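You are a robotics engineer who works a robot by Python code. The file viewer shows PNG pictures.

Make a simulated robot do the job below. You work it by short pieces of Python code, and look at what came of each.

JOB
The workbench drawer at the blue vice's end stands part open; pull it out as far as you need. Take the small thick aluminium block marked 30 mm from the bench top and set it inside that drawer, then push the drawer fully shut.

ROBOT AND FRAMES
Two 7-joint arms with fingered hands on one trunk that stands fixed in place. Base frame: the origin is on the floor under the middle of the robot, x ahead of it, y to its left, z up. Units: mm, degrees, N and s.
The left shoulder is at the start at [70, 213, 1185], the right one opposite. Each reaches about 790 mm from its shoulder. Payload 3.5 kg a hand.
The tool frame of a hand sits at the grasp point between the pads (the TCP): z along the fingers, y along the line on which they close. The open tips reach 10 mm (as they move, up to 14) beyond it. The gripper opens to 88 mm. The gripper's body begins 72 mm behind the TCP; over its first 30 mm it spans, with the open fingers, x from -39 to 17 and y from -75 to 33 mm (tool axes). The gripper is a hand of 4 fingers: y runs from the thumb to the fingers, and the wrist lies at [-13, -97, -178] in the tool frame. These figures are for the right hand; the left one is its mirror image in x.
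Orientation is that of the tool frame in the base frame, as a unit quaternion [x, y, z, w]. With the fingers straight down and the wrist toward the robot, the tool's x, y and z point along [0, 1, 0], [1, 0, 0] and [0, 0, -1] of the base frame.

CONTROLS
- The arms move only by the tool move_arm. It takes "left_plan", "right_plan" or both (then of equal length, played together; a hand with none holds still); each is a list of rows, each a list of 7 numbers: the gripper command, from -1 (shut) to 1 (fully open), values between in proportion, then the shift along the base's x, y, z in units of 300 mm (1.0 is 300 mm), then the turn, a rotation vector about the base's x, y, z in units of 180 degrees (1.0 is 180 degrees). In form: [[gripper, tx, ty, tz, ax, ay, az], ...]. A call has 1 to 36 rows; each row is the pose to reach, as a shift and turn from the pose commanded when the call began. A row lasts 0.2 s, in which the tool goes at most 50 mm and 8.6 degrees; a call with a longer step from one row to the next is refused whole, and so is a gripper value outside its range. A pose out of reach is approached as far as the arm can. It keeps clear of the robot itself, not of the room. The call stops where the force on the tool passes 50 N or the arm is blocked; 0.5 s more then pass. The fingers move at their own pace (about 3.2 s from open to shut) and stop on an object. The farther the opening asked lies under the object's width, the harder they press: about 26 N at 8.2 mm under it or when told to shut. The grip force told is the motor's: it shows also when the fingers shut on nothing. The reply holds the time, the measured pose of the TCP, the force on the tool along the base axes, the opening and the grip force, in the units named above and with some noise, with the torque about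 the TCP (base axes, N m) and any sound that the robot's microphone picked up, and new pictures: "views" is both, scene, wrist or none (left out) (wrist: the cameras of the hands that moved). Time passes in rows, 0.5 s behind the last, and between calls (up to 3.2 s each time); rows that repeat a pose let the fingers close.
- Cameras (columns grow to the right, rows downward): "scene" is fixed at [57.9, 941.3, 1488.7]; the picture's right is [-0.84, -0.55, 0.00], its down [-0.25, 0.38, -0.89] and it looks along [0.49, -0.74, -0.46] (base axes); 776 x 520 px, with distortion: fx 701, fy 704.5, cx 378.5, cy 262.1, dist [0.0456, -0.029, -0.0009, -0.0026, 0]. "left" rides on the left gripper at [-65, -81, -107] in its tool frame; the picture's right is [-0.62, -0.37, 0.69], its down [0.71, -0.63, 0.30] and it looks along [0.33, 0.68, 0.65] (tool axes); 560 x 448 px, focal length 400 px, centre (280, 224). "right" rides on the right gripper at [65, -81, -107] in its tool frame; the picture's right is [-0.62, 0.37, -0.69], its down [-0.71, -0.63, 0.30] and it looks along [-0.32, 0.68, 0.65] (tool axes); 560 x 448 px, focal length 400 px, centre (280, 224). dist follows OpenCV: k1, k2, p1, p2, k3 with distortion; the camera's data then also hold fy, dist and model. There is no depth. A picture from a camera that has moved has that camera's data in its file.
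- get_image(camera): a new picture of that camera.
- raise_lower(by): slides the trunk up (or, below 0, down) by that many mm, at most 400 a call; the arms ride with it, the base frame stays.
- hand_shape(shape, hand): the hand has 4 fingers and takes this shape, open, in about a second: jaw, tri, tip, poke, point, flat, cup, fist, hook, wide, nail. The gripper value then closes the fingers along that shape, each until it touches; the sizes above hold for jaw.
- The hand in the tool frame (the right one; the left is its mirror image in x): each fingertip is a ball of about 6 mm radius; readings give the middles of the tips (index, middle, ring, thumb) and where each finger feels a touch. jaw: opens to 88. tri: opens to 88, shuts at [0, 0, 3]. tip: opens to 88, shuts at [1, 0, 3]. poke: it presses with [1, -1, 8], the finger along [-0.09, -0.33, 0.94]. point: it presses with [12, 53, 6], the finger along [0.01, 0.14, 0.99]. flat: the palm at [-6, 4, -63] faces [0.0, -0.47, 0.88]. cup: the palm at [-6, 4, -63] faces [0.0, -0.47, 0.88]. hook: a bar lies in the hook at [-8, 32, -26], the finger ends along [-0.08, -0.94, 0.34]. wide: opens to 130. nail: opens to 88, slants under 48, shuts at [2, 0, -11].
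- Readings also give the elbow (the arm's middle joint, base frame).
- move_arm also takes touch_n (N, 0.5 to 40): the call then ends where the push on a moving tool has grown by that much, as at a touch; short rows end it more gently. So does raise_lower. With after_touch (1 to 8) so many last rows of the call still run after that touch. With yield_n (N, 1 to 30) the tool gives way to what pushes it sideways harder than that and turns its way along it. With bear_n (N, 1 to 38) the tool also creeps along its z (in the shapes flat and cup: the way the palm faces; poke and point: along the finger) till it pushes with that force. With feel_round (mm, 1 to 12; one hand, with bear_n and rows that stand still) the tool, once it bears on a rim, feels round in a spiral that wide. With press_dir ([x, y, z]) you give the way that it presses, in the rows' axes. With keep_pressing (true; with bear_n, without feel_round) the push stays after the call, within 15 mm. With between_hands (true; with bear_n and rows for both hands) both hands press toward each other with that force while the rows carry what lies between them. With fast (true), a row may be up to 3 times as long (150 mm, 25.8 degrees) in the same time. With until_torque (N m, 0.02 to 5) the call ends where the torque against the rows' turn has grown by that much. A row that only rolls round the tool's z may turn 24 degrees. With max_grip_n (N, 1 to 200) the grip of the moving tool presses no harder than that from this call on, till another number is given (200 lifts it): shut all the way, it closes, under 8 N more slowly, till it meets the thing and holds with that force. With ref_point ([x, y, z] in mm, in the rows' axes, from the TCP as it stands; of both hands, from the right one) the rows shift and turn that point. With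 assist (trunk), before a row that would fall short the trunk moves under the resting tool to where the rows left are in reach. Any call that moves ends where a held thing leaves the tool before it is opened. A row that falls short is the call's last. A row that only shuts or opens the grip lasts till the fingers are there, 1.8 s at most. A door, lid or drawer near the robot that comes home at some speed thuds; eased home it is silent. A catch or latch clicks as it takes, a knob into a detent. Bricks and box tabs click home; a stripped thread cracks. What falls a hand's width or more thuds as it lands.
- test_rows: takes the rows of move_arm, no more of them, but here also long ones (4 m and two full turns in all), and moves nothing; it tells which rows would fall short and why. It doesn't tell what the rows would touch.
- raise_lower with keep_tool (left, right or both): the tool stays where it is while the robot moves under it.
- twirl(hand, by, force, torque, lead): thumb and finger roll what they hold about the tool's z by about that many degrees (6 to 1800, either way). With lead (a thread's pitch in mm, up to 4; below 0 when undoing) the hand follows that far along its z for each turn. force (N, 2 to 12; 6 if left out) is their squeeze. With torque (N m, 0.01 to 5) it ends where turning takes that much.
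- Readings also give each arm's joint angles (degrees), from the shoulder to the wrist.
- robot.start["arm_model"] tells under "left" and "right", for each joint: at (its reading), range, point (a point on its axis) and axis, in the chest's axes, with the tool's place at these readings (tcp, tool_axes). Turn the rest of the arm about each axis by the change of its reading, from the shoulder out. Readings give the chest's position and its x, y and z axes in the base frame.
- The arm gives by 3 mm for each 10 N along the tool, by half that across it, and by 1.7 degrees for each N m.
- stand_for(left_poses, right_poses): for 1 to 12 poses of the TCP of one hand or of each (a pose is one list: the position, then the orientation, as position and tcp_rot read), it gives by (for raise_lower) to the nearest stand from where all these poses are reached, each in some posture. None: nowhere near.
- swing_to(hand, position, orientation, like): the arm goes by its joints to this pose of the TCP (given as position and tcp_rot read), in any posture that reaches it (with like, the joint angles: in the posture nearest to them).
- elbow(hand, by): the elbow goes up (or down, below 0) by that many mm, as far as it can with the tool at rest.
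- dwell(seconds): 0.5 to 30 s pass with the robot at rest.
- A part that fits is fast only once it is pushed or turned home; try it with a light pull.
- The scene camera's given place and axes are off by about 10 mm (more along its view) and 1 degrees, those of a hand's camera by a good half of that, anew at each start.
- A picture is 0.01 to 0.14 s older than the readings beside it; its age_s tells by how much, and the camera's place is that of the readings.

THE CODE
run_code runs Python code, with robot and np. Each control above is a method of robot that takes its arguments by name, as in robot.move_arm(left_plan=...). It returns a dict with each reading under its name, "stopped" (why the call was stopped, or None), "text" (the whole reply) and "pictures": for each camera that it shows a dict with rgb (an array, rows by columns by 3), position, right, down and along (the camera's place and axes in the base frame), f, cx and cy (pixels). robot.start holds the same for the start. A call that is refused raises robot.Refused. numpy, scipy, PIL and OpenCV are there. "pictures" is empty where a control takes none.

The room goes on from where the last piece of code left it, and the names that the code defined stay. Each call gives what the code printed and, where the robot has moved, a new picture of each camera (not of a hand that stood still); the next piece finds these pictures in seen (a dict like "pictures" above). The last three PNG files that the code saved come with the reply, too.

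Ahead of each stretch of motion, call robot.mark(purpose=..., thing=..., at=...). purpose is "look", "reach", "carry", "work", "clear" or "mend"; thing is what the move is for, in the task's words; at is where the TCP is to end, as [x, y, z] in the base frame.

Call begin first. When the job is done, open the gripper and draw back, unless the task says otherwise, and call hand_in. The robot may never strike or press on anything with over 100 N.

Request:
begin()

```text
The code runs in /workdir/runs/start0.
clock: 0.0
left_position: [417.0, 376.2, 1159.6]
left_tcp_rot: [0.708, 0.706, -0.001, 0.0]
left_wrist_force: [-0.4, -0.1, -1.0]
left_wrist_torque: [-0.01, 0.0, 0.01]
left_grip_width: 87.7
left_finger_force: 0.0
left_shape: jaw
left_fingertips: [[-4.5, 48.9, 1.9], [8.6, 49.8, 2.5], [23.3, 50.3, -0.2], [-0.3, -50.2, 0.9]]
left_joint angles: [160.0, -10.2, -62.6, 118.7, -56.6, -18.9, -16.3]
left_elbow: [181.7, 187.9, 1458.2]
right_position: [560.6, 27.0, 1100.0]
right_tcp_rot: [0.707, 0.707, -0.001, 0.001]
right_wrist_force: [0.9, 0.7, -1.0]
right_wrist_torque: [-0.03, -0.01, -0.02]
right_grip_width: 87.5
right_finger_force: 0.1
right_shape: jaw
right_fingertips: [[4.8, 49.4, 1.9], [-8.7, 49.9, 2.8], [-23.2, 49.9, 0.0], [0.0, -49.3, 0.8]]
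right_joint angles: [140.7, -8.2, 46.1, 84.6, 45.2, -17.4, 4.5]
right_elbow: [268.8, -150.9, 1397.0]
trunk travel left (down, up): [-748.0, 92.0]
chest position: [3.2, 0.8, 1184.5]
chest axes: [[1.0, -0.0004, -0.0028], [0.0004, 1.0, -0.0011], [0.0028, 0.0011, 1.0]]
at 0 s; pictures: scene, right, left
```

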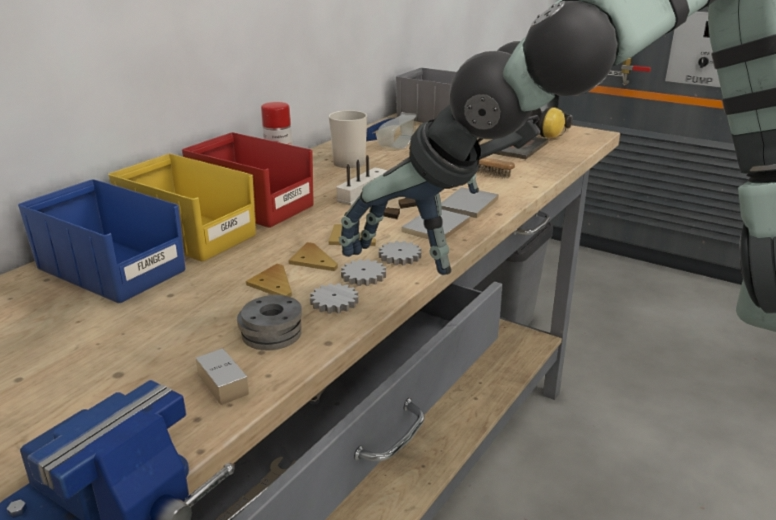

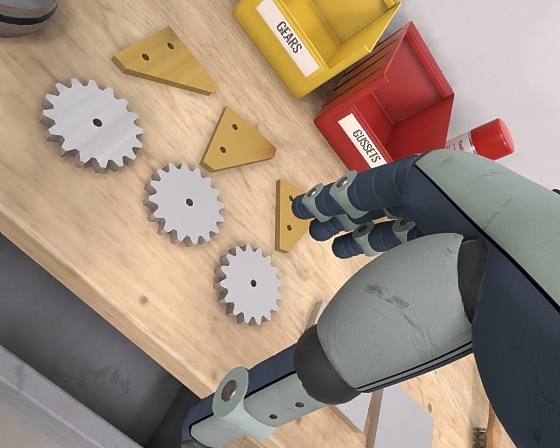

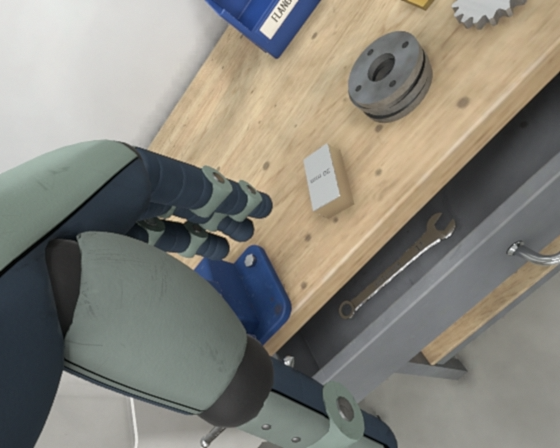

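```python
from PIL import Image
import cv2, json
S=robot.start
for k,v in S.items():
    if k not in('pictures','text'): print(k,v)
P0=S['pictures']
for k,p in P0.items():
    print(k,{a:b for a,b in p.items() if a!='rgb'})
def big(p,name,s=2,box=None):
    im=Image.fromarray(np.asarray(p['rgb']).astype(np.uint8))
    if box: im=im.crop(box)
    im=im.resize((int(im.width*s),int(im.height*s)),Image.LANCZOS); im.save(name)
big(P0['scene'],'s.png',2); big(P0['left'],'l.png',3); big(P0['right'],'r.png',2)
```

```text
stopped None
clock 0.0
left_position [417.0, 376.2, 1159.6]
left_tcp_rot [0.708, 0.706, -0.001, 0.0]
left_wrist_force [-0.4, -0.1, -1.0]
left_wrist_torque [-0.01, 0.0, 0.01]
left_grip_width 87.7
left_finger_force 0.0
left_shape jaw
left_fingertips [[-4.5, 48.9, 1.9], [8.6, 49.8, 2.5], [23.3, 50.3, -0.2], [-0.3, -50.2, 0.9]]
left_joint angles [160.0, -10.2, -62.6, 118.7, -56.6, -18.9, -16.3]
left_elbow [181.7, 187.9, 1458.2]
right_position [560.6, 27.0, 1100.0]
right_tcp_rot [0.707, 0.707, -0.001, 0.001]
right_wrist_force [0.9, 0.7, -1.0]
right_wrist_torque [-0.03, -0.01, -0.02]
right_grip_width 87.5
right_finger_force 0.1
right_shape jaw
right_fingertips [[4.8, 49.4, 1.9], [-8.7, 49.9, 2.8], [-23.2, 49.9, 0.0], [0.0, -49.3, 0.8]]
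right_joint angles [140.7, -8.2, 46.1, 84.6, 45.2, -17.4, 4.5]
right_elbow [268.8, -150.9, 1397.0]
trunk travel left (down, up) [-748.0, 92.0]
chest position [3.2, 0.8, 1184.5]
chest axes [[1.0, -0.0004, -0.0028], [0.0004, 1.0, -0.0011], [0.0028, 0.0011, 1.0]]
arm_model {'left': {'at': [159.99, -10.17, -62.59, 118.75, -56.58, -18.9, -16.32], 'range': [[-66.0, 170.0], [-23.0, 147.0], [-147.0, 147.0], [2.0, 144.0], [-84.0, 84.0], [-115.0, 115.0], [-172.0, 172.0]], 'point': [[66.7, 144.1, 0.5], [66.7, 211.6, 0.6], [96.3, 195.9, 82.5], [179.4, 184.5, 273.5], [253.4, 380.8, 196.7], [312.8, 387.4, 155.8], [346.1, 387.5, 112.0]], 'axis': [[0.0, -1.0, -0.0011], [-0.9406, -0.0004, 0.3395], [-0.3342, 0.1775, -0.9256], [-0.8074, 0.4527, 0.3783], [0.5268, 0.2646, 0.8077], [0.223, -0.96, 0.169], [-0.6054, -0.0005, 0.7959]], 'slides': [False, False, False, False, False, False, False], 'tcp': [410.4, 375.0, -21.6], 'tool_axes': [[0.0007, 1.0, 0.0012], [1.0, -0.0007, 0.0045], [0.0045, 0.0012, -1.0]]}, 'right': {'at': [140.75, -8.23, 46.13, 84.57, 45.2, -17.35, 4.51], 'range': [[-66.0, 170.0], [-23.0, 147.0], [-147.0, 147.0], [2.0, 144.0], [-84.0, 84.0], [-115.0, 115.0], [-172.0, 172.0]], 'point': [[66.7, -146.7, 0.2], [66.7, -214.2, 0.1], [121.9, -201.6, 68.1], [264.5, -151.5, 211.9], [398.6, 11.1, 137.6], [457.5, 12.8, 95.7], [490.8, 12.9, 52.0]], 'axis': [[0.0, -1.0, -0.0011], [0.7761, 0.0007, -0.6306], [0.6241, 0.1423, 0.7683], [-0.6221, 0.6855, 0.3783], [-0.5765, -0.0741, -0.8137], [0.0624, -0.997, 0.0466], [0.6056, 0.0007, -0.7957]], 'slides': [False, False, False, False, False, False, False], 'tcp': [555.2, 25.6, -81.6], 'tool_axes': [[0.0002, 1.0, 0.001], [1.0, -0.0002, 0.0048], [0.0048, 0.001, -1.0]]}}
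scene {'position': array([  57.9,  941.3, 1488.7]), 'right': array([-0.8353, -0.5498,  0.    ]), 'down': array([-0.2531,  0.3845, -0.8877]), 'along': array([ 0.4881, -0.7415, -0.4604]), 'f': 701.0, 'cx': 378.5, 'cy': 262.1, 'fy': 704.5, 'dist': array([ 0.0456, -0.029 , -0.0009, -0.0026,  0.    ]), 'model': 'radial', 'age_s': 0.08}
right {'position': array([ 480.1,   94.4, 1206.5]), 'right': array([ 0.3688, -0.6172,  0.695 ]), 'down': array([-0.6304, -0.7156, -0.3009]), 'along': array([ 0.683 , -0.3272, -0.6531]), 'f': 399.6, 'cx': 280.0, 'cy': 224.0, 'age_s': 0.046}
left {'position': array([ 336.8,  312. , 1266.6]), 'right': array([-0.3706, -0.621 , -0.6906]), 'down': array([-0.6298,  0.7145, -0.3045]), 'along': array([ 0.6826,  0.3221, -0.656 ]), 'f': 399.6, 'cx': 280.0, 'cy': 224.0, 'age_s': 0.035}
at 0 s; pictures: s.png, l.png, r.png
```

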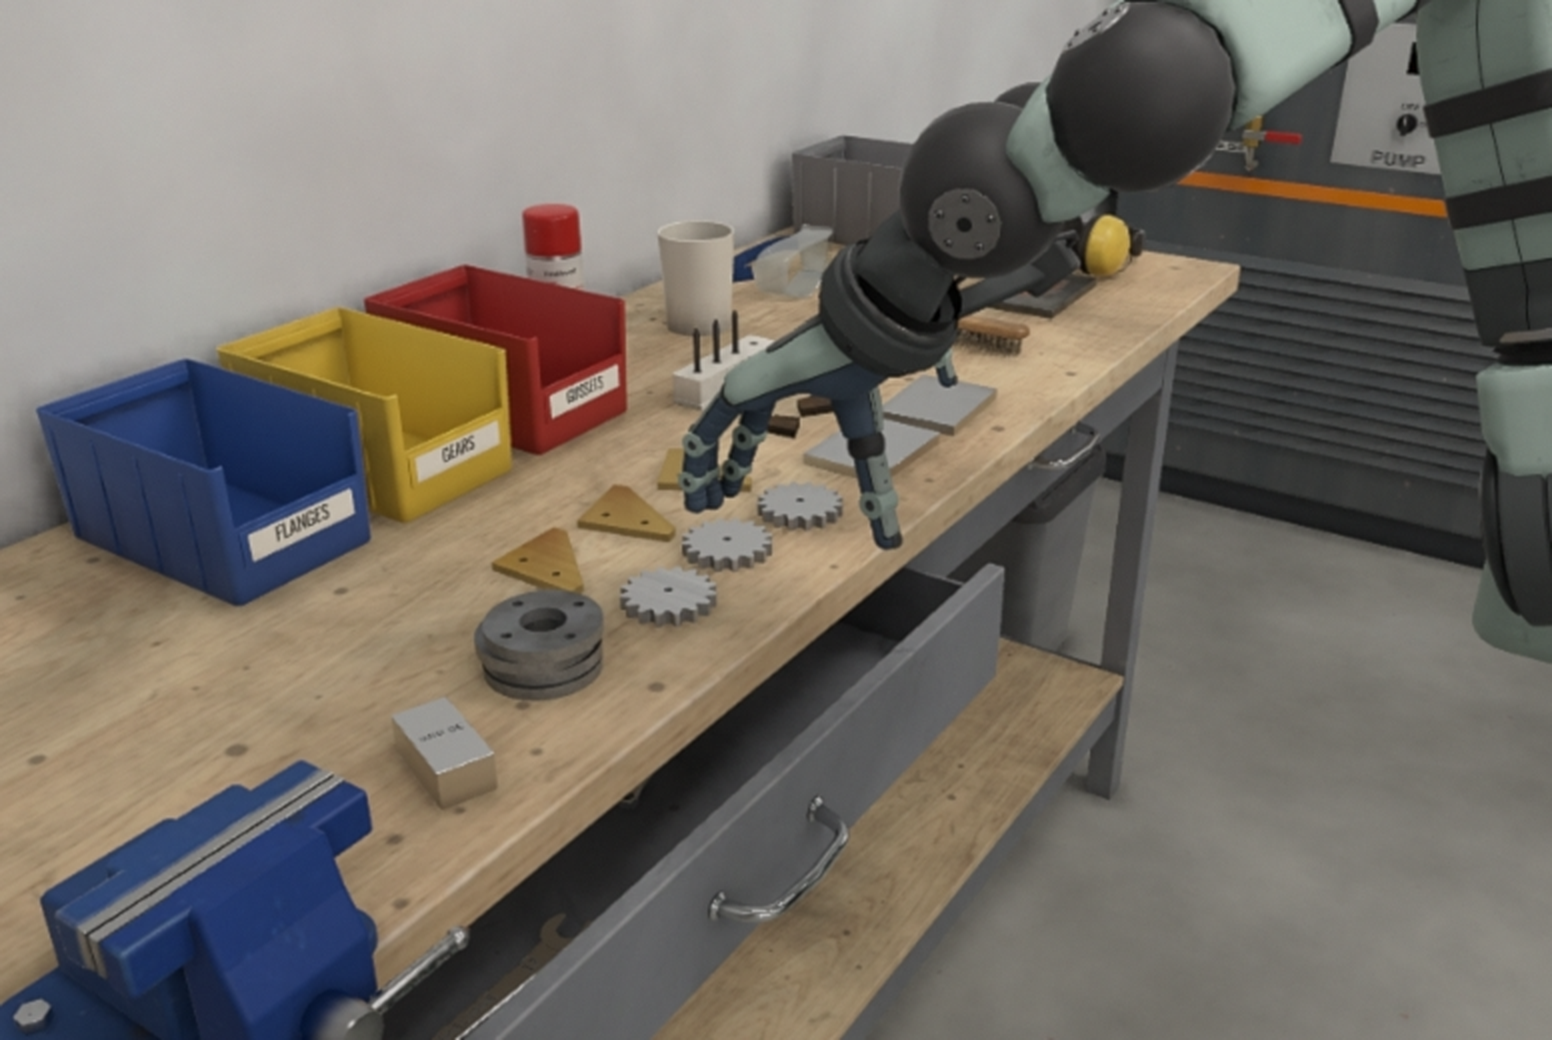

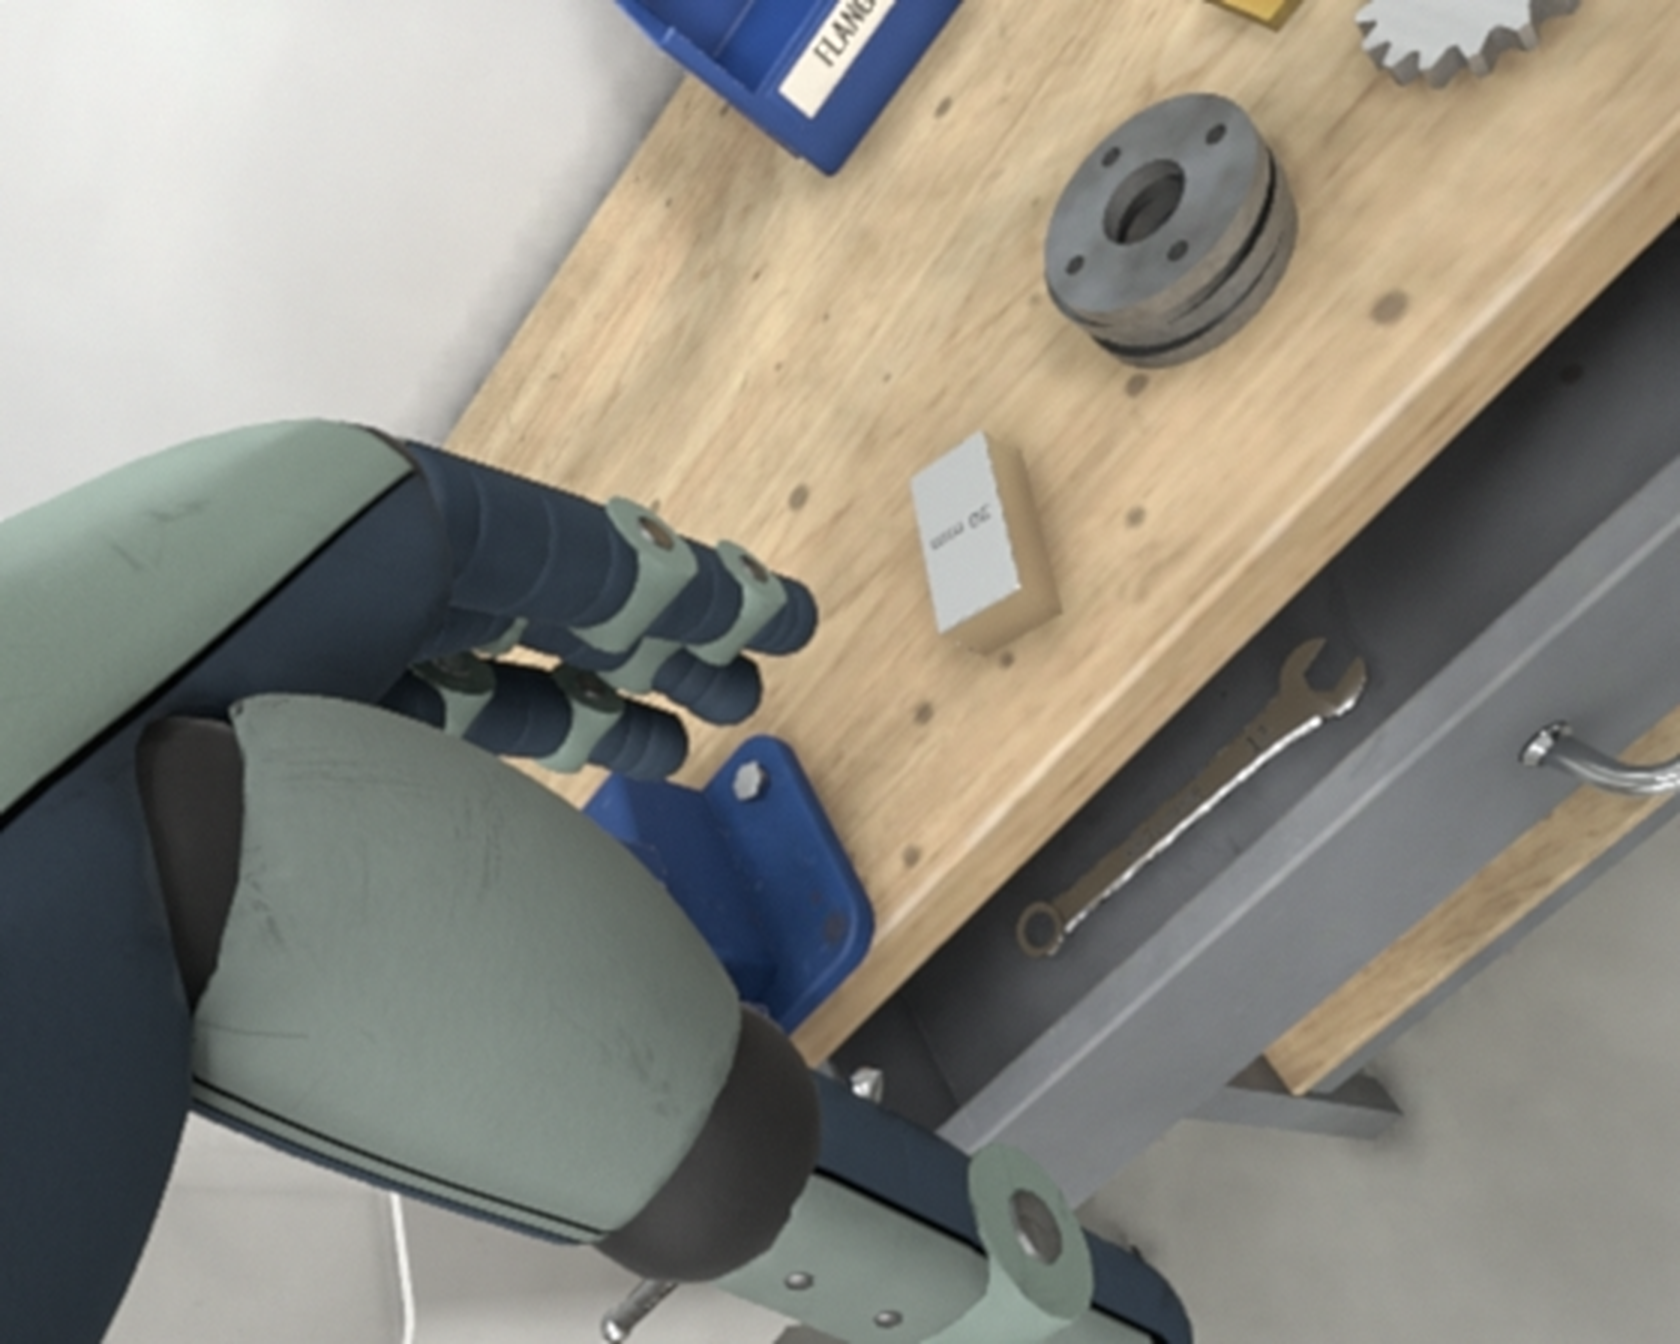

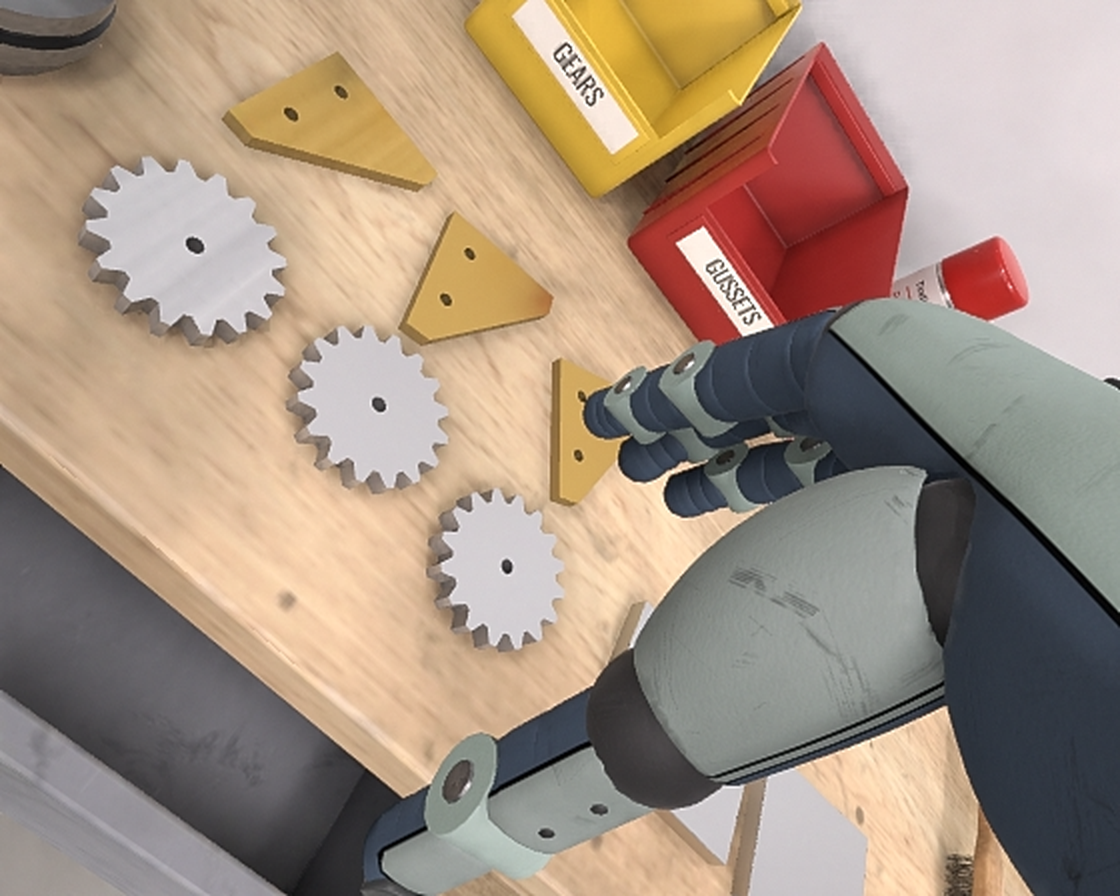

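```python
from scipy.spatial.transform import Rotation as Rot
from scipy.optimize import least_squares
from PIL import ImageDraw
def Kof(p): return np.array([[p['f'],0,p['cx']],[0,p.get('fy',p['f']),p['cy']],[0,0,1.]])
def Rof(p):
    R=np.array([p['right'],p['down'],p['along']],float); u,_,vt=np.linalg.svd(R); return u@vt
def ray(p,uv):
    n=cv2.undistortPoints(np.array([[uv]],float),Kof(p),np.array(p.get('dist',np.zeros(5)),float))[0,0]
    d=Rof(p).T@np.array([n[0],n[1],1]); return np.array(p['position'],float),d/np.linalg.norm(d)
def proj(p,X):
    X=np.atleast_2d(np.array(X,float)); c=(X-p['position'])@Rof(p).T
    uv,_=cv2.projectPoints(c,np.zeros(3),np.zeros(3),Kof(p),np.array(p.get('dist',np.zeros(5)),float)); return uv[:,0]
def tri(obs):
    A=np.zeros((3,3));b=np.zeros(3)
    for p,uv in obs:
        o,d=ray(p,uv);M=np.eye(3)-np.outer(d,d);A+=M;b+=M@o
    X=np.linalg.solve(A,b)
    return X,[np.round(proj(p,X)[0]-uv,1) for p,uv in obs]
def onplane(p,uv,ax,val):
    o,d=ray(p,uv);return o+d*(val-o[ax])/d[ax]
def crop(p,name,box,s=8,step=10,pts=None):
    im=Image.fromarray(np.asarray(p['rgb']).astype(np.uint8)).crop(box)
    im=im.resize((im.width*s,im.height*s),Image.BICUBIC); d=ImageDraw.Draw(im)
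    for x in range(-(-box[0]//step)*step,box[2],step):
        X=(x-box[0])*s; d.line([X,0,X,8],fill=(255,0,0)); d.text((X+2,8),str(x),fill=(255,0,0))
    for y in range(-(-box[1]//step)*step,box[3],step):
        Y=(y-box[1])*s; d.line([0,Y,8,Y],fill=(255,0,0)); d.text((10,Y-4),str(y),fill=(255,0,0))
    if pts is not None:
        for u,v in pts:
            X=(u-box[0])*s;Y=(v-box[1])*s; d.ellipse([X-2,Y-2,X+2,Y+2],fill=(0,255,0))
    im.save(name)
np.set_printoptions(precision=1,suppress=True)
sc,lc,rc=P0['scene'],P0['left'],P0['right']
C={
'blkA':dict(s=(392,714),l=(911,480)),
'blkB':dict(s=(446,698),l=(983,433)),
'blkC':dict(s=(494,754),l=(1019,587)),
'blkD':dict(s=(438,773),l=(940,635)),
'blkCb':dict(s=(495,789),l=(1061,610)),
'blkDb':dict(s=(443,808),l=(982,655)),
'k1':dict(s=(656,687),l=(1389,307)),
'k2':dict(s=(536,751),l=(1135,516)),
'k3':dict(s=(531,705),l=(1137,384)),
'k4':dict(s=(237,750),l=(798,496)),
'k5':dict(s=(395,840),l=(923,713)),
'k6':dict(s=(401,904),l=(911,856)),
'k7':dict(s=(341,591),l=(943,106)),
'f1':dict(s=(518,604),l=(1111,157)),
'f2':dict(s=(579,604),l=(1216,133)),
'f3':dict(s=(568,637),l=(1177,250)),
'f4':dict(s=(505,636),l=(1075,264)),
'g1':dict(s=(668,590),r=(195,245)),
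'g2':dict(s=(727,538),r=(379,404)),
'g3':dict(s=(800,499),r=(507,566)),
'u1':dict(s=(523,560),r=(341,92)),
'u2':dict(s=(556,574),r=(291,114)),
'u3':dict(s=(606,515),r=(469,253)),
'u4':dict(s=(644,522),r=(446,299)),
'h1':dict(s=(716,908),l=(1541,746)),
'binB':dict(s=(238,605),l=(832,176)),
'binY':dict(s=(407,523),r=(466,25)),
}
cams={'s':sc,'l':lc,'r':rc}; scl={'s':2,'l':3,'r':2}
for k,o in C.items():
    X,e=tri([(cams[c],np.array(uv)/scl[c]) for c,uv in o.items()]); print(k,X,e)
crop(sc,'a.png',(335,380,445,480),10)
crop(lc,'b.png',(285,130,375,230),10)
crop(sc,'c.png',(100,330,300,520),6)
```

```text
blkA [725.6 400.7 923.7] [array([-3.6, -5.5]), array([5.3, 4.6])]
blkB [710.2 364.5 922.5] [array([-3.8, -5.6]), array([5.9, 5.1])]
blkC [638.7 393.7 920.4] [array([-4.7, -5.7]), array([6.8, 5.4])]
blkD [652.6 430.9 921.9] [array([-4.3, -5.5]), array([5.9, 4.8])]
blkCb [641.6 393.7 889.4] [array([-4.9, -5.4]), array([6.6, 5.1])]
blkDb [653.3 430.6 893.1] [array([-4.8, -5.7]), array([6.3, 5. ])]
k1 [624.5 235.3 890.1] [array([-5., -5.]), array([8.9, 5.8])]
k2 [645.5 347.1 890.8] [array([-4.7, -5.2]), array([6.8, 5.2])]
k3 [683.6 310.  896.9] [array([-5. , -6.5]), array([7.9, 6.5])]
k4 [821.  461.1 893.3] [array([-3.5, -6.2]), array([4.8, 4.3])]
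k5 [658.7 468.6 890.2] [array([-4.8, -5.7]), array([5.9, 4.7])]
k6 [611.7 508.7 889.1] [array([-5.1, -5.4]), array([5.7, 4.6])]
k7 [925.9 270.2 898.6] [array([-2.5, -6.1]), array([4.8, 5.5])]
f1 [740.4 253.3 936.7] [array([-3.4, -6. ]), array([6.5, 6.4])]
f2 [701.6 227.2 936.2] [array([-3.8, -5.9]), array([7.4, 6.7])]
f3 [680.2 266.3 933.2] [array([-4.1, -5.8]), array([7.4, 6.3])]
f4 [719.1 292.  934.3] [array([-3.6, -5.8]), array([6.4, 5.9])]
g1 [688.2 136.6 908.9] [array([-5.8, -5.4]), array([-10.8,  12.5])]
g2 [696.5  39.  912.8] [array([-6. , -5.4]), array([-10.1,  12.6])]
g3 [682.9 -58.3 914.5] [array([-6.8, -5.1]), array([-9.2, 14. ])]
u1 [823.9 159.5 908.1] [array([-3.9, -5.8]), array([-8.7,  8.2])]
u2 [785.3 162.1 907.2] [array([-4.4, -5.8]), array([-9.2,  9.1])]
u3 [813.8  58.5 912.7] [array([-4.1, -6.1]), array([-9.1,  8.3])]
u4 [777.4  50.2 911.6] [array([-4.5, -5.8]), array([-9.2,  9.1])]
h1 [519.4 310.9 777.5] [array([-6.4, -3.5]), array([9.5, 5.1])]
binB [976.  334.1 899.7] [array([-2.3, -5.9]), array([4.3, 4.7])]
binY [964.5 157.8 905.2] [array([-3. , -6.4]), array([-8.1,  6.5])]
at 0 s; pictures: a.png, b.png, c.png
```

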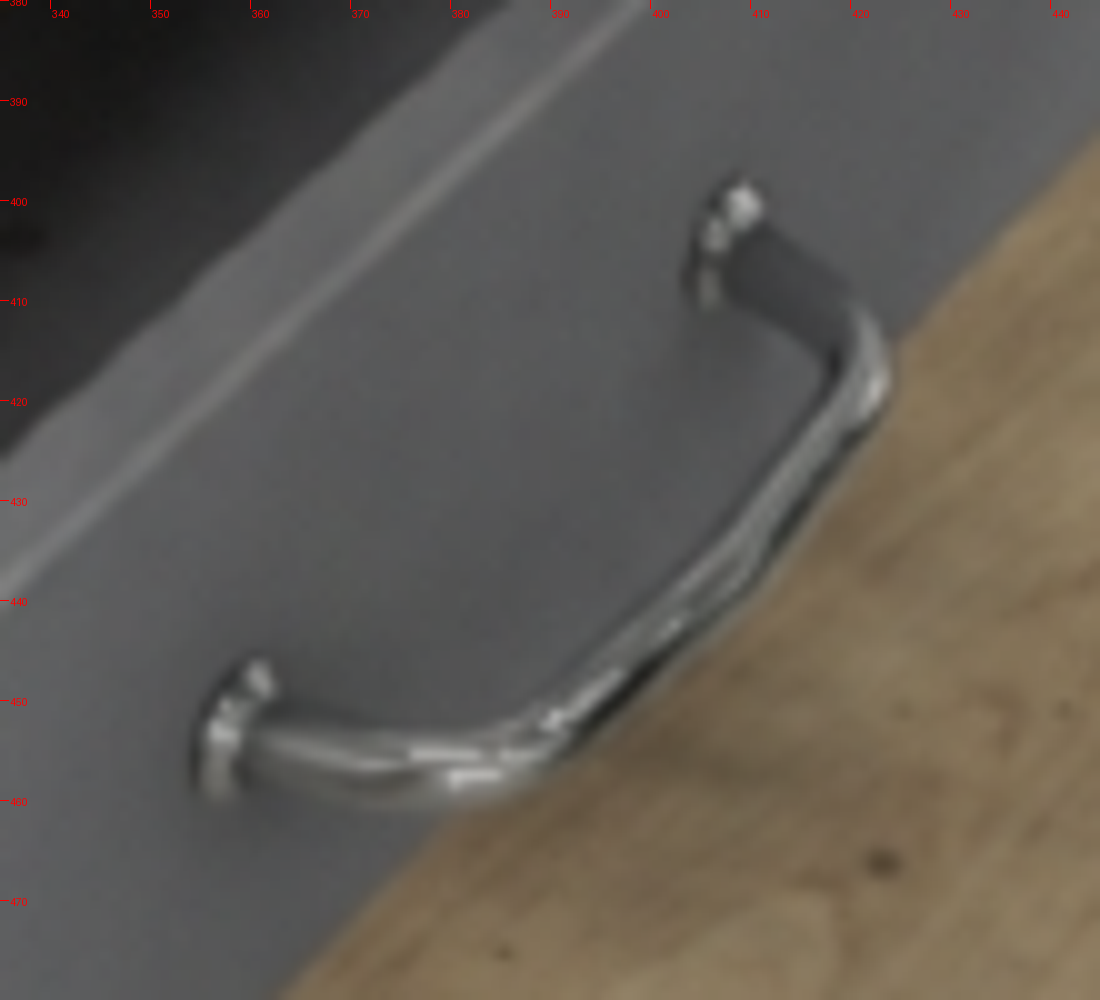

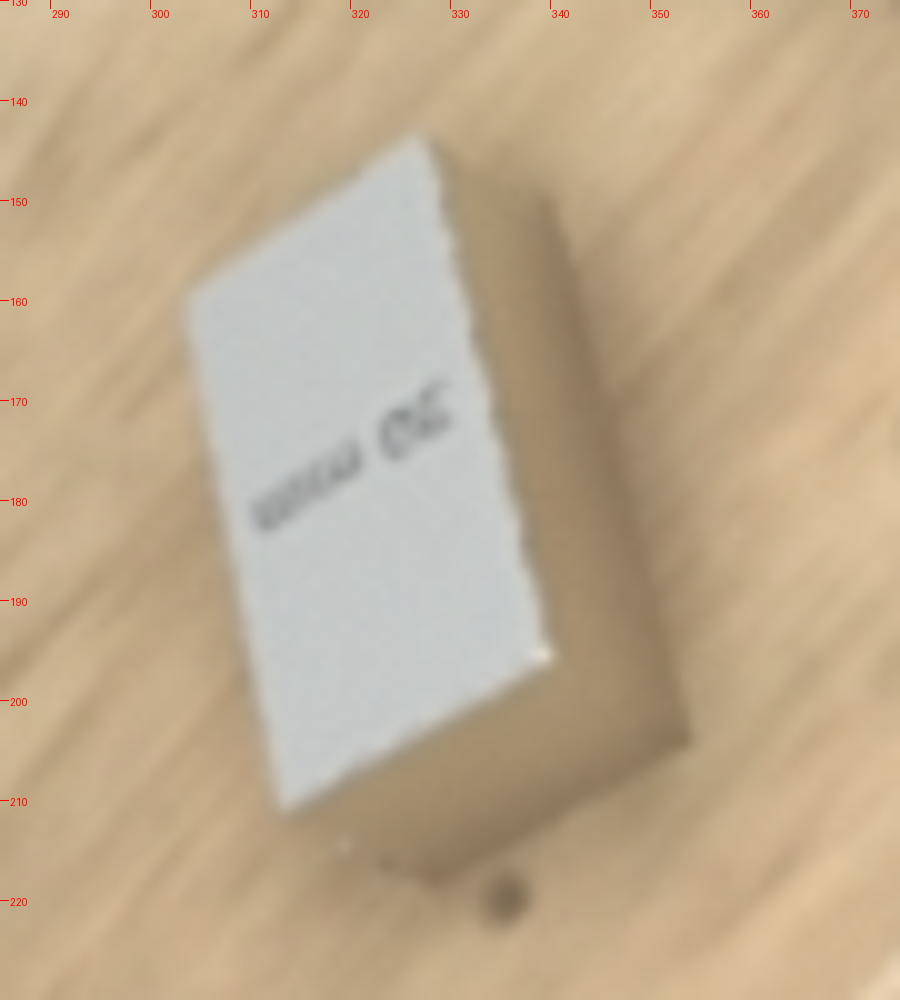

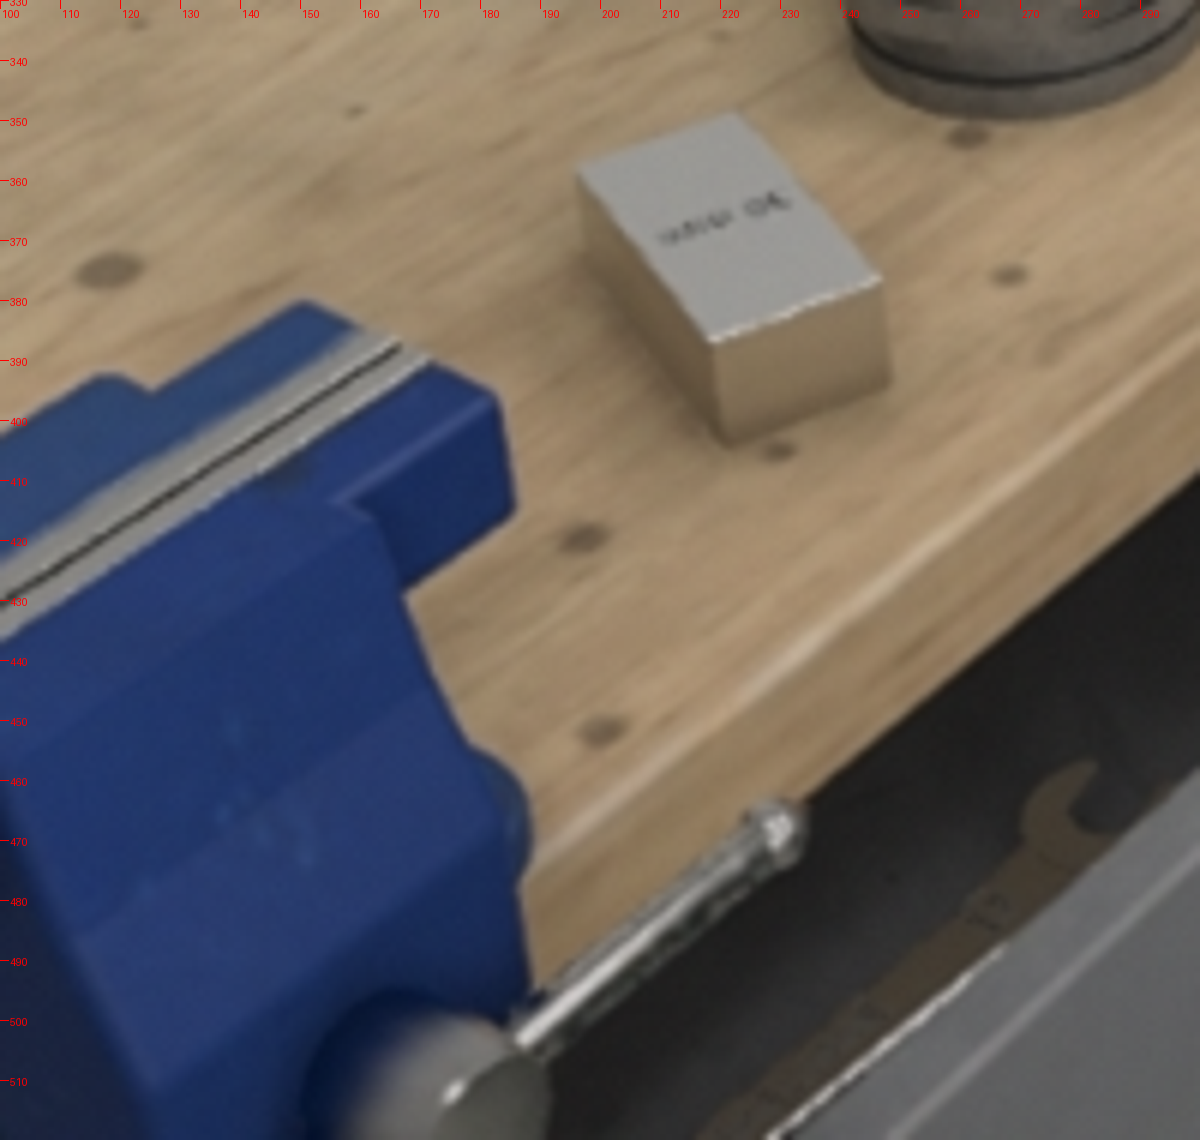

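```python
def tips(r,h):
    R=Rot.from_quat(r[h+'_tcp_rot']); return np.array(r[h+'_position'])+R.apply(np.array(r[h+'_fingertips']))
print(proj(lc,tips(S,'left')),proj(rc,tips(S,'right')),proj(sc,tips(S,'left')),proj(sc,tips(S,'right')))
crop(lc,'a.png',(180,170,300,280),9,pts=proj(lc,tips(S,'left')))
crop(rc,'b.png',(275,170,395,280),9,pts=proj(rc,tips(S,'right')))
crop(sc,'c.png',(325,160,495,290),8,pts=np.vstack([proj(sc,tips(S,'left')),proj(sc,tips(S,'right'))]))
```

```text
[[258.6 211.6]
 [241.7 231.4]
 [218.6 251.2]
 [364.2 437.3]] [[304.9 214.1]
 [321.2 235.1]
 [343.8 255.1]
 [204.4 438.3]] [[353.6 236.2]
 [345.9 240.8]
 [337.5 243.4]
 [429.7 259.5]] [[402.8 172.5]
 [406.9 170.5]
 [411.5 166.3]
 [459.1 183.3]]
at 0 s; pictures: a.png, b.png, c.png
```

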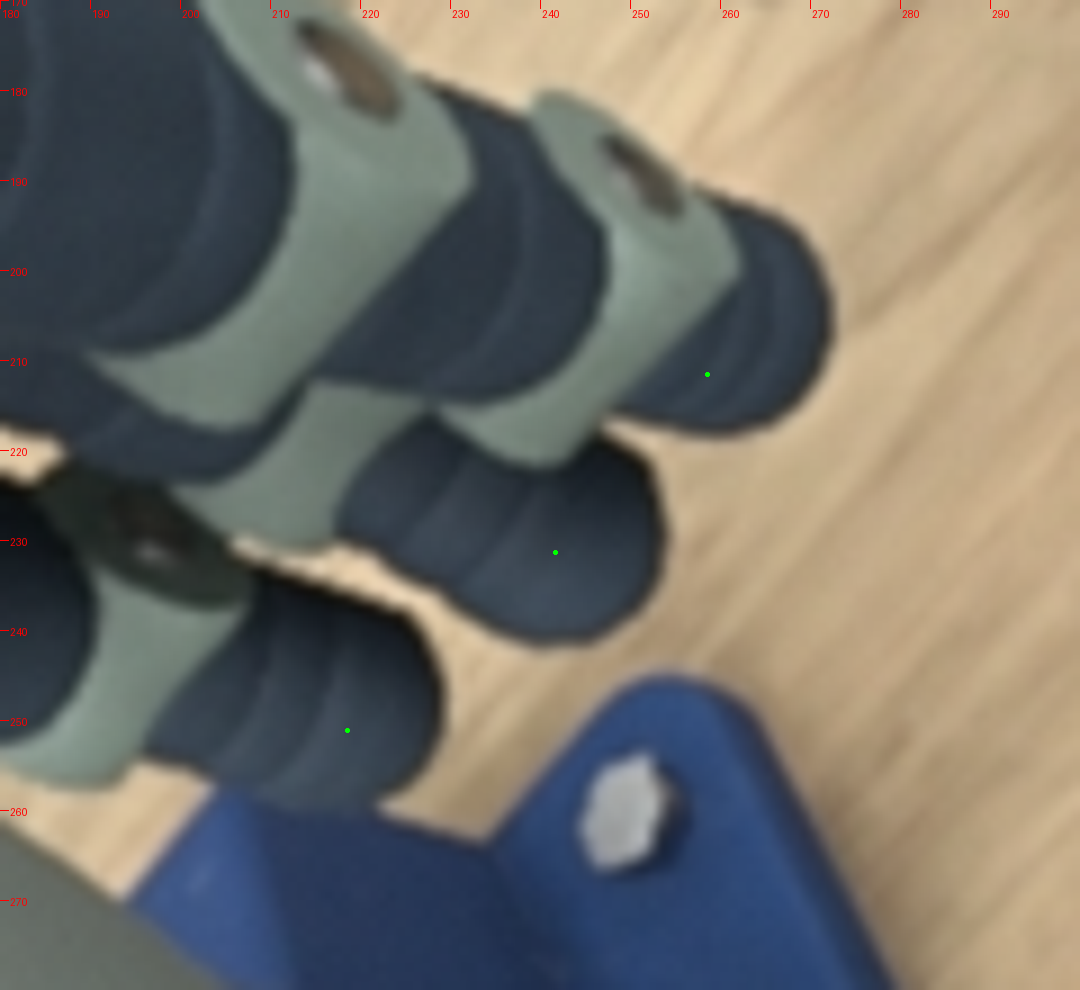

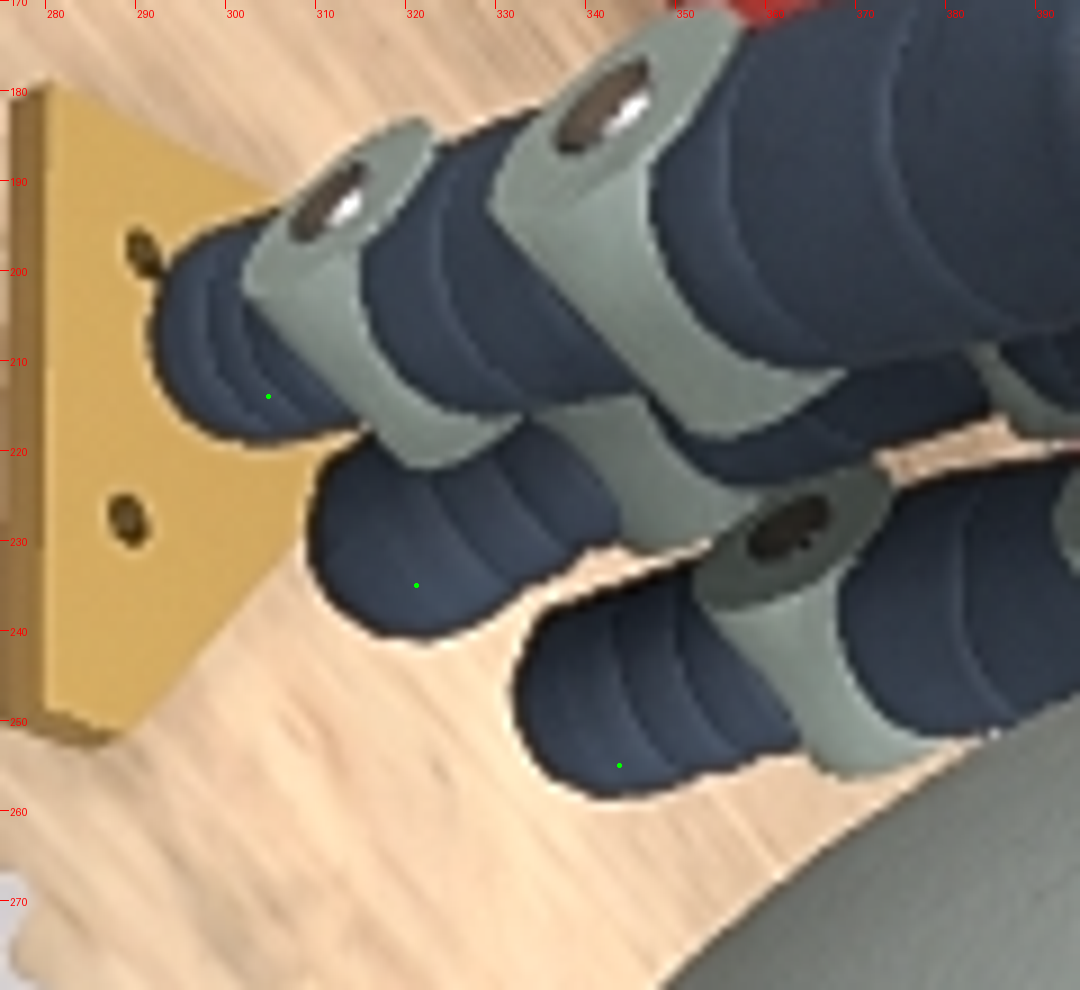

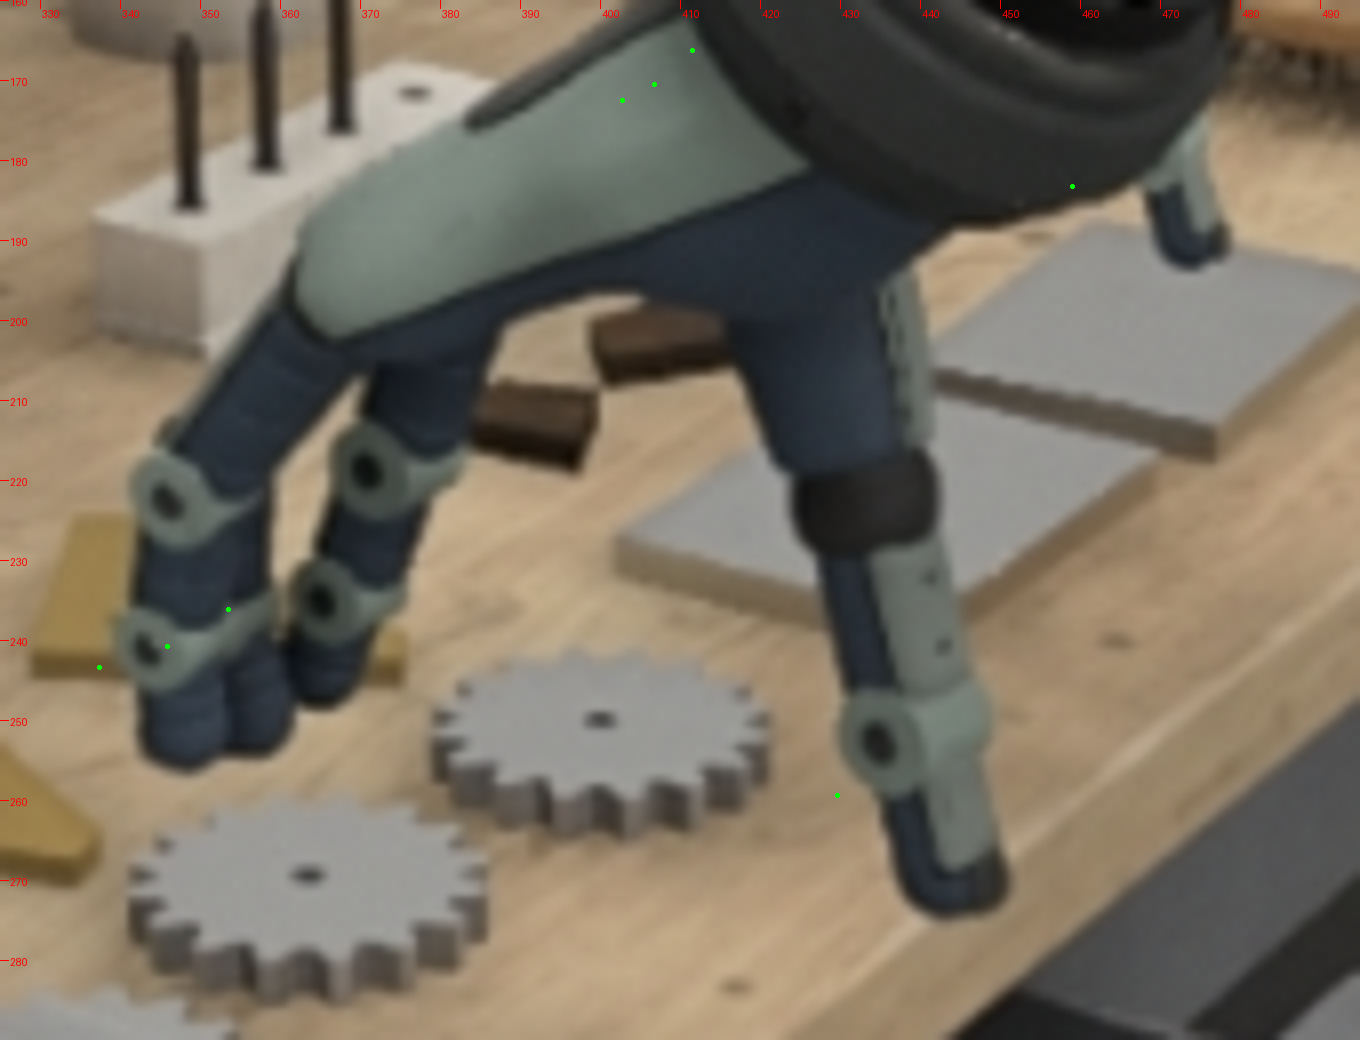

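```python
def adj(p,d):
    R=Rof(p); R2=Rot.from_rotvec(np.radians(d[3:6])).as_matrix()@R
    q=dict(p); q['position']=np.array(p['position'],float)+R.T@d[:3]; q['right'],q['down'],q['along']=R2; return q
views={'s':('s',sc),'l':('l',lc),'r':('r',rc)}
OBS={k:{c:np.array(uv)/scl[c] for c,uv in o.items()} for k,o in C.items()}
OBS['k8']=dict(s=np.array([416.9,283.4]),r=np.array([143.5,300.5]))
OBS['k9']=dict(s=np.array([229.7,405.2]),l=np.array([335.5,220]))
tl,tr=tips(S,'left'),tips(S,'right')
KN=[('l',tl[0],(259.8,205.5)),('l',tl[1],(241.5,229.2)),('l',tl[2],(217,248)),
    ('r',tr[0],(304,206.7)),('r',tr[1],(321.2,229.2)),('r',tr[2],(343.7,246.8)),
    ('s',tl[0],(365,243.7)),('s',tl[1],(356.2,249.2)),('s',tl[2],(347.7,251)),('s',tl[3],(443,269.3)),('s',tr[3],(473.5,189.7))]
flat=['k1','k2','k3','k4','k5','k6','k7','k8','k9','blkCb','blkDb']
groups=[(['blkA','blkB','blkC','blkD'],30),(['f1','f2','f3','f4'],None),(['g1','g2','g3'],None),(['u1','u2','u3','u4'],None)]
def BA():
    names=list(OBS); X0=np.array([tri([(views[c][1],uv) for c,uv in OBS[n].items()])[0] for n in names])
    def un(x): return {'s':x[:6],'l':x[6:12],'r':x[12:18]},x[18],dict(zip(names,x[19:].reshape(-1,3)))
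    def res(x):
        D,zb,X=un(x); V={k:adj(p,D[c]) for k,(c,p) in views.items()}; r=[]
        for c in V:
            ns=[n for n in names if c in OBS[n]]
            if ns: r+=list(((proj(V[c],[X[n] for n in ns])-np.array([OBS[n][c] for n in ns]))/0.6).ravel())
        for c,Xk,uv in KN: r+=list((proj(V[c],Xk)[0]-uv)/(1.5 if views[c][0]=='s' else 3))
        r+=list(D['s']/[8,8,14,.8,.8,.8])+list(D['l']/[4,4,5,.5,.5,.5])+list(D['r']/[4,4,5,.5,.5,.5])
        r+=[(X[n][2]-zb)/0.5 for n in flat]
        for g,h in groups:
            z=np.array([X[n][2] for n in g]); r+=list((z-(z.mean() if h is None else zb+h))/0.5)
        return np.array(r)
    s=least_squares(res,np.r_[np.zeros(18),900,X0.ravel()],loss='soft_l1')
    cov=np.linalg.inv(s.jac.T@s.jac); sd=np.sqrt(np.diag(cov))
    return un(s.x),un(sd),s
(D,zb,X),(Ds,zs,Xs),s=BA()
np.set_printoptions(precision=2)
print(D,zb,zs,s.cost,len(s.fun))
np.set_printoptions(precision=1)
for n in X: print(n,X[n],Xs[n])
sA,lA,rA=adj(sc,D['s']),adj(lc,D['l']),adj(rc,D['r'])
print('bench top edge')
for p,uv in [(sA,(190,474)),(sA,(240,432.5)),(sA,(295,391)),(sA,(470,252)),(sA,(619,133)),(lA,(880/3,940/3)),(lA,(1260/3,548/3)),(lA,(1640/3,158/3)),(rA,(0,206)),(rA,(200,376))]: print(onplane(p,uv,2,zb))
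```

```text
{'s': array([ 3.05, -4.4 , 16.87, -0.36,  1.18, -0.08]), 'l': array([-0.16,  1.31,  4.69,  0.15,  0.07, -0.08]), 'r': array([ 0.64,  1.64, -1.7 ,  0.46,  0.16, -0.08])} 897.5263014588129 3.086983471051769 15.282910643964726 182
blkA [733.6 404.4 927.6] [4.2 2.2 3.1]
blkB [717.7 368.6 927.4] [4.  2.  3.1]
blkC [644.4 397.4 927.4] [3.2 1.8 3.1]
blkD [658.7 434.  927.6] [3.4 2.1 3.1]
blkCb [647.  397.5 897.4] [3.2 1.9 3.1]
blkDb [660.2 433.5 897.9] [3.4 2.3 3.2]
k1 [631.7 241.3 897.4] [3.  1.8 3.1]
k2 [652.  351.5 897.5] [3.2 1.7 3.1]
k3 [696.  313.2 897.7] [4.6 2.5 3.1]
k4 [828.9 464.9 897.5] [5.3 3.  3.1]
k5 [663.7 471.3 897.5] [3.4 2.5 3.1]
k6 [616.  510.2 897.5] [3.  2.7 3.1]
k7 [944.1 272.7 897.5] [6.7 3.  3.2]
f1 [754.4 256.  936.7] [4.5 2.1 3.1]
f2 [715.  229.9 936.7] [4.  2.1 3.1]
f3 [690.1 270.3 936.6] [3.7 1.8 3.1]
f4 [729.8 295.7 936.6] [4.1 1.9 3.1]
g1 [700.1 137.3 909.9] [3.5 2.4 3.2]
g2 [712.3  36.7 910. ] [3.6 2.7 3.2]
g3 [700.5 -64.1 910. ] [3.7 3.6 3.3]
u1 [841.5 159.2 905.3] [5.1 3.1 3.7]
u2 [801.  162.3 905.4] [4.6 2.9 3.7]
u3 [837.4  53.7 905.5] [5.1 3.5 3.7]
u4 [798.5  45.9 905.4] [4.7 3.3 3.7]
h1 [524.4 317.4 793.6] [2.8 1.7 4.6]
binB [993.6 337.6 899. ] [7.8 3.3 4. ]
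binY [990. 156. 900.] [7.4 4.  4.9]
k8 [617.9   9.9 897.5] [2.9 2.4 3.1]
k9 [650.1 427.7 897.5] [3.2 2.1 3.1]
bench top edge
[598.5 542.4 897.5]
[600.9 459.  897.5]
[598.  357.3 897.5]
[ 598.1 -149.6  897.5]
[  600.4 -1047.9   897.5]
[597.8 541.8 897.5]
[599.4 328.8 897.5]
[600.  168.3 897.5]
[600.7 130.4 897.5]
[601.2 -69.7 897.5]
at 0 s; pictures: none, as the robot has not moved
```

```python
zh=793.6
print('handle')
for uv in [(358,453.5),(370,456.5),(380,457),(390,453),(400,445.5),(409,436),(416,426),(421.5,418),(419,412.5),(408,404)]: print(uv,onplane(sA,uv,2,zh))
print('left cam handle',onplane(lA,(1680/3,778/3),2,zh),onplane(lA,(1620/3,778/3),2,zh))
print('front top edge outer')
xf=526
for p,uv in [(sA,(335,438)),(sA,(399,380)),(sA,(501.5,285)),(lA,(1000/3,1120/3)),(lA,(1660/3,520/3))]: print(onplane(p,uv,0,xf))
print('bottom edge')
for p,uv in [(sA,(363,479)),(sA,(445,393)),(sA,(497,339)),(lA,(1270/3,1048/3)),(lA,(1675/3,715/3))]: print(onplane(p,uv,0,xf))
print('spanner',tri([(sA,(283,457)),(lA,(1326/3,640/3))]),tri([(sA,(265,482)),(lA,(1258/3,738/3))]))
print('dark spot',tri([(sA,(337,403.5)),(lA,(1570/3,373/3))]))
print('vice knob',tri([(sA,(229.5,468.5)),(lA,(866/3,1084/3))]))
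def gam(p,g=0.5):
    q=dict(p); q['rgb']=(255*(np.asarray(p['rgb'])/255.)**g); return q
crop(gam(sc),'a.png',(180,260,520,520),4,20)
crop(gam(lc,.6),'b.png',(260,60,560,420),4,20)
crop(gam(rc,.6),'c.png',(0,220,240,448),4,20)
```

```text
handle
(358, 453.5) [525.  316.5 793.6]
(370, 456.5) [507.4 312.  793.6]
(380, 457) [495.2 305.1 793.6]
(390, 453) [487.9 290.7 793.6]
(400, 445.5) [484.4 270.  793.6]
(409, 436) [484.3 245.9 793.6]
(416, 426) [487.3 221.6 793.6]
(421.5, 418) [489.9 201.6 793.6]
(419, 412.5) [499.7 192.8 793.6]
(408, 404) [524.5 184.9 793.6]
left cam handle [486.4 295.9 793.6] [498.6 308.2 793.6]
front top edge outer
[526.  364.6 856. ]
[526.  208.7 853.1]
[ 526.  -142.2  852. ]
[526.  554.6 857.2]
[526.  244.8 862.1]
bottom edge
[526.  304.9 736.2]
[526.   62.4 735.5]
[ 526.  -140.8  734. ]
[526.  488.6 731. ]
[526.  276.7 727.7]
spanner (array([643.6, 344.8, 748.6]), [array([0.3, 0.2]), array([-0.4, -0.2])]) (array([630.7, 397.9, 749.4]), [array([0.3, 0.2]), array([-0.3, -0.2])])
dark spot (array([657.9, 194.6, 742.6]), [array([0., 0.]), array([-0.1, -0. ])])
vice knob (array([527. , 543.8, 944.1]), [array([-0.1, -0.1]), array([0.1, 0.1])])
at 0 s; pictures: a.png, b.png, c.png
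```

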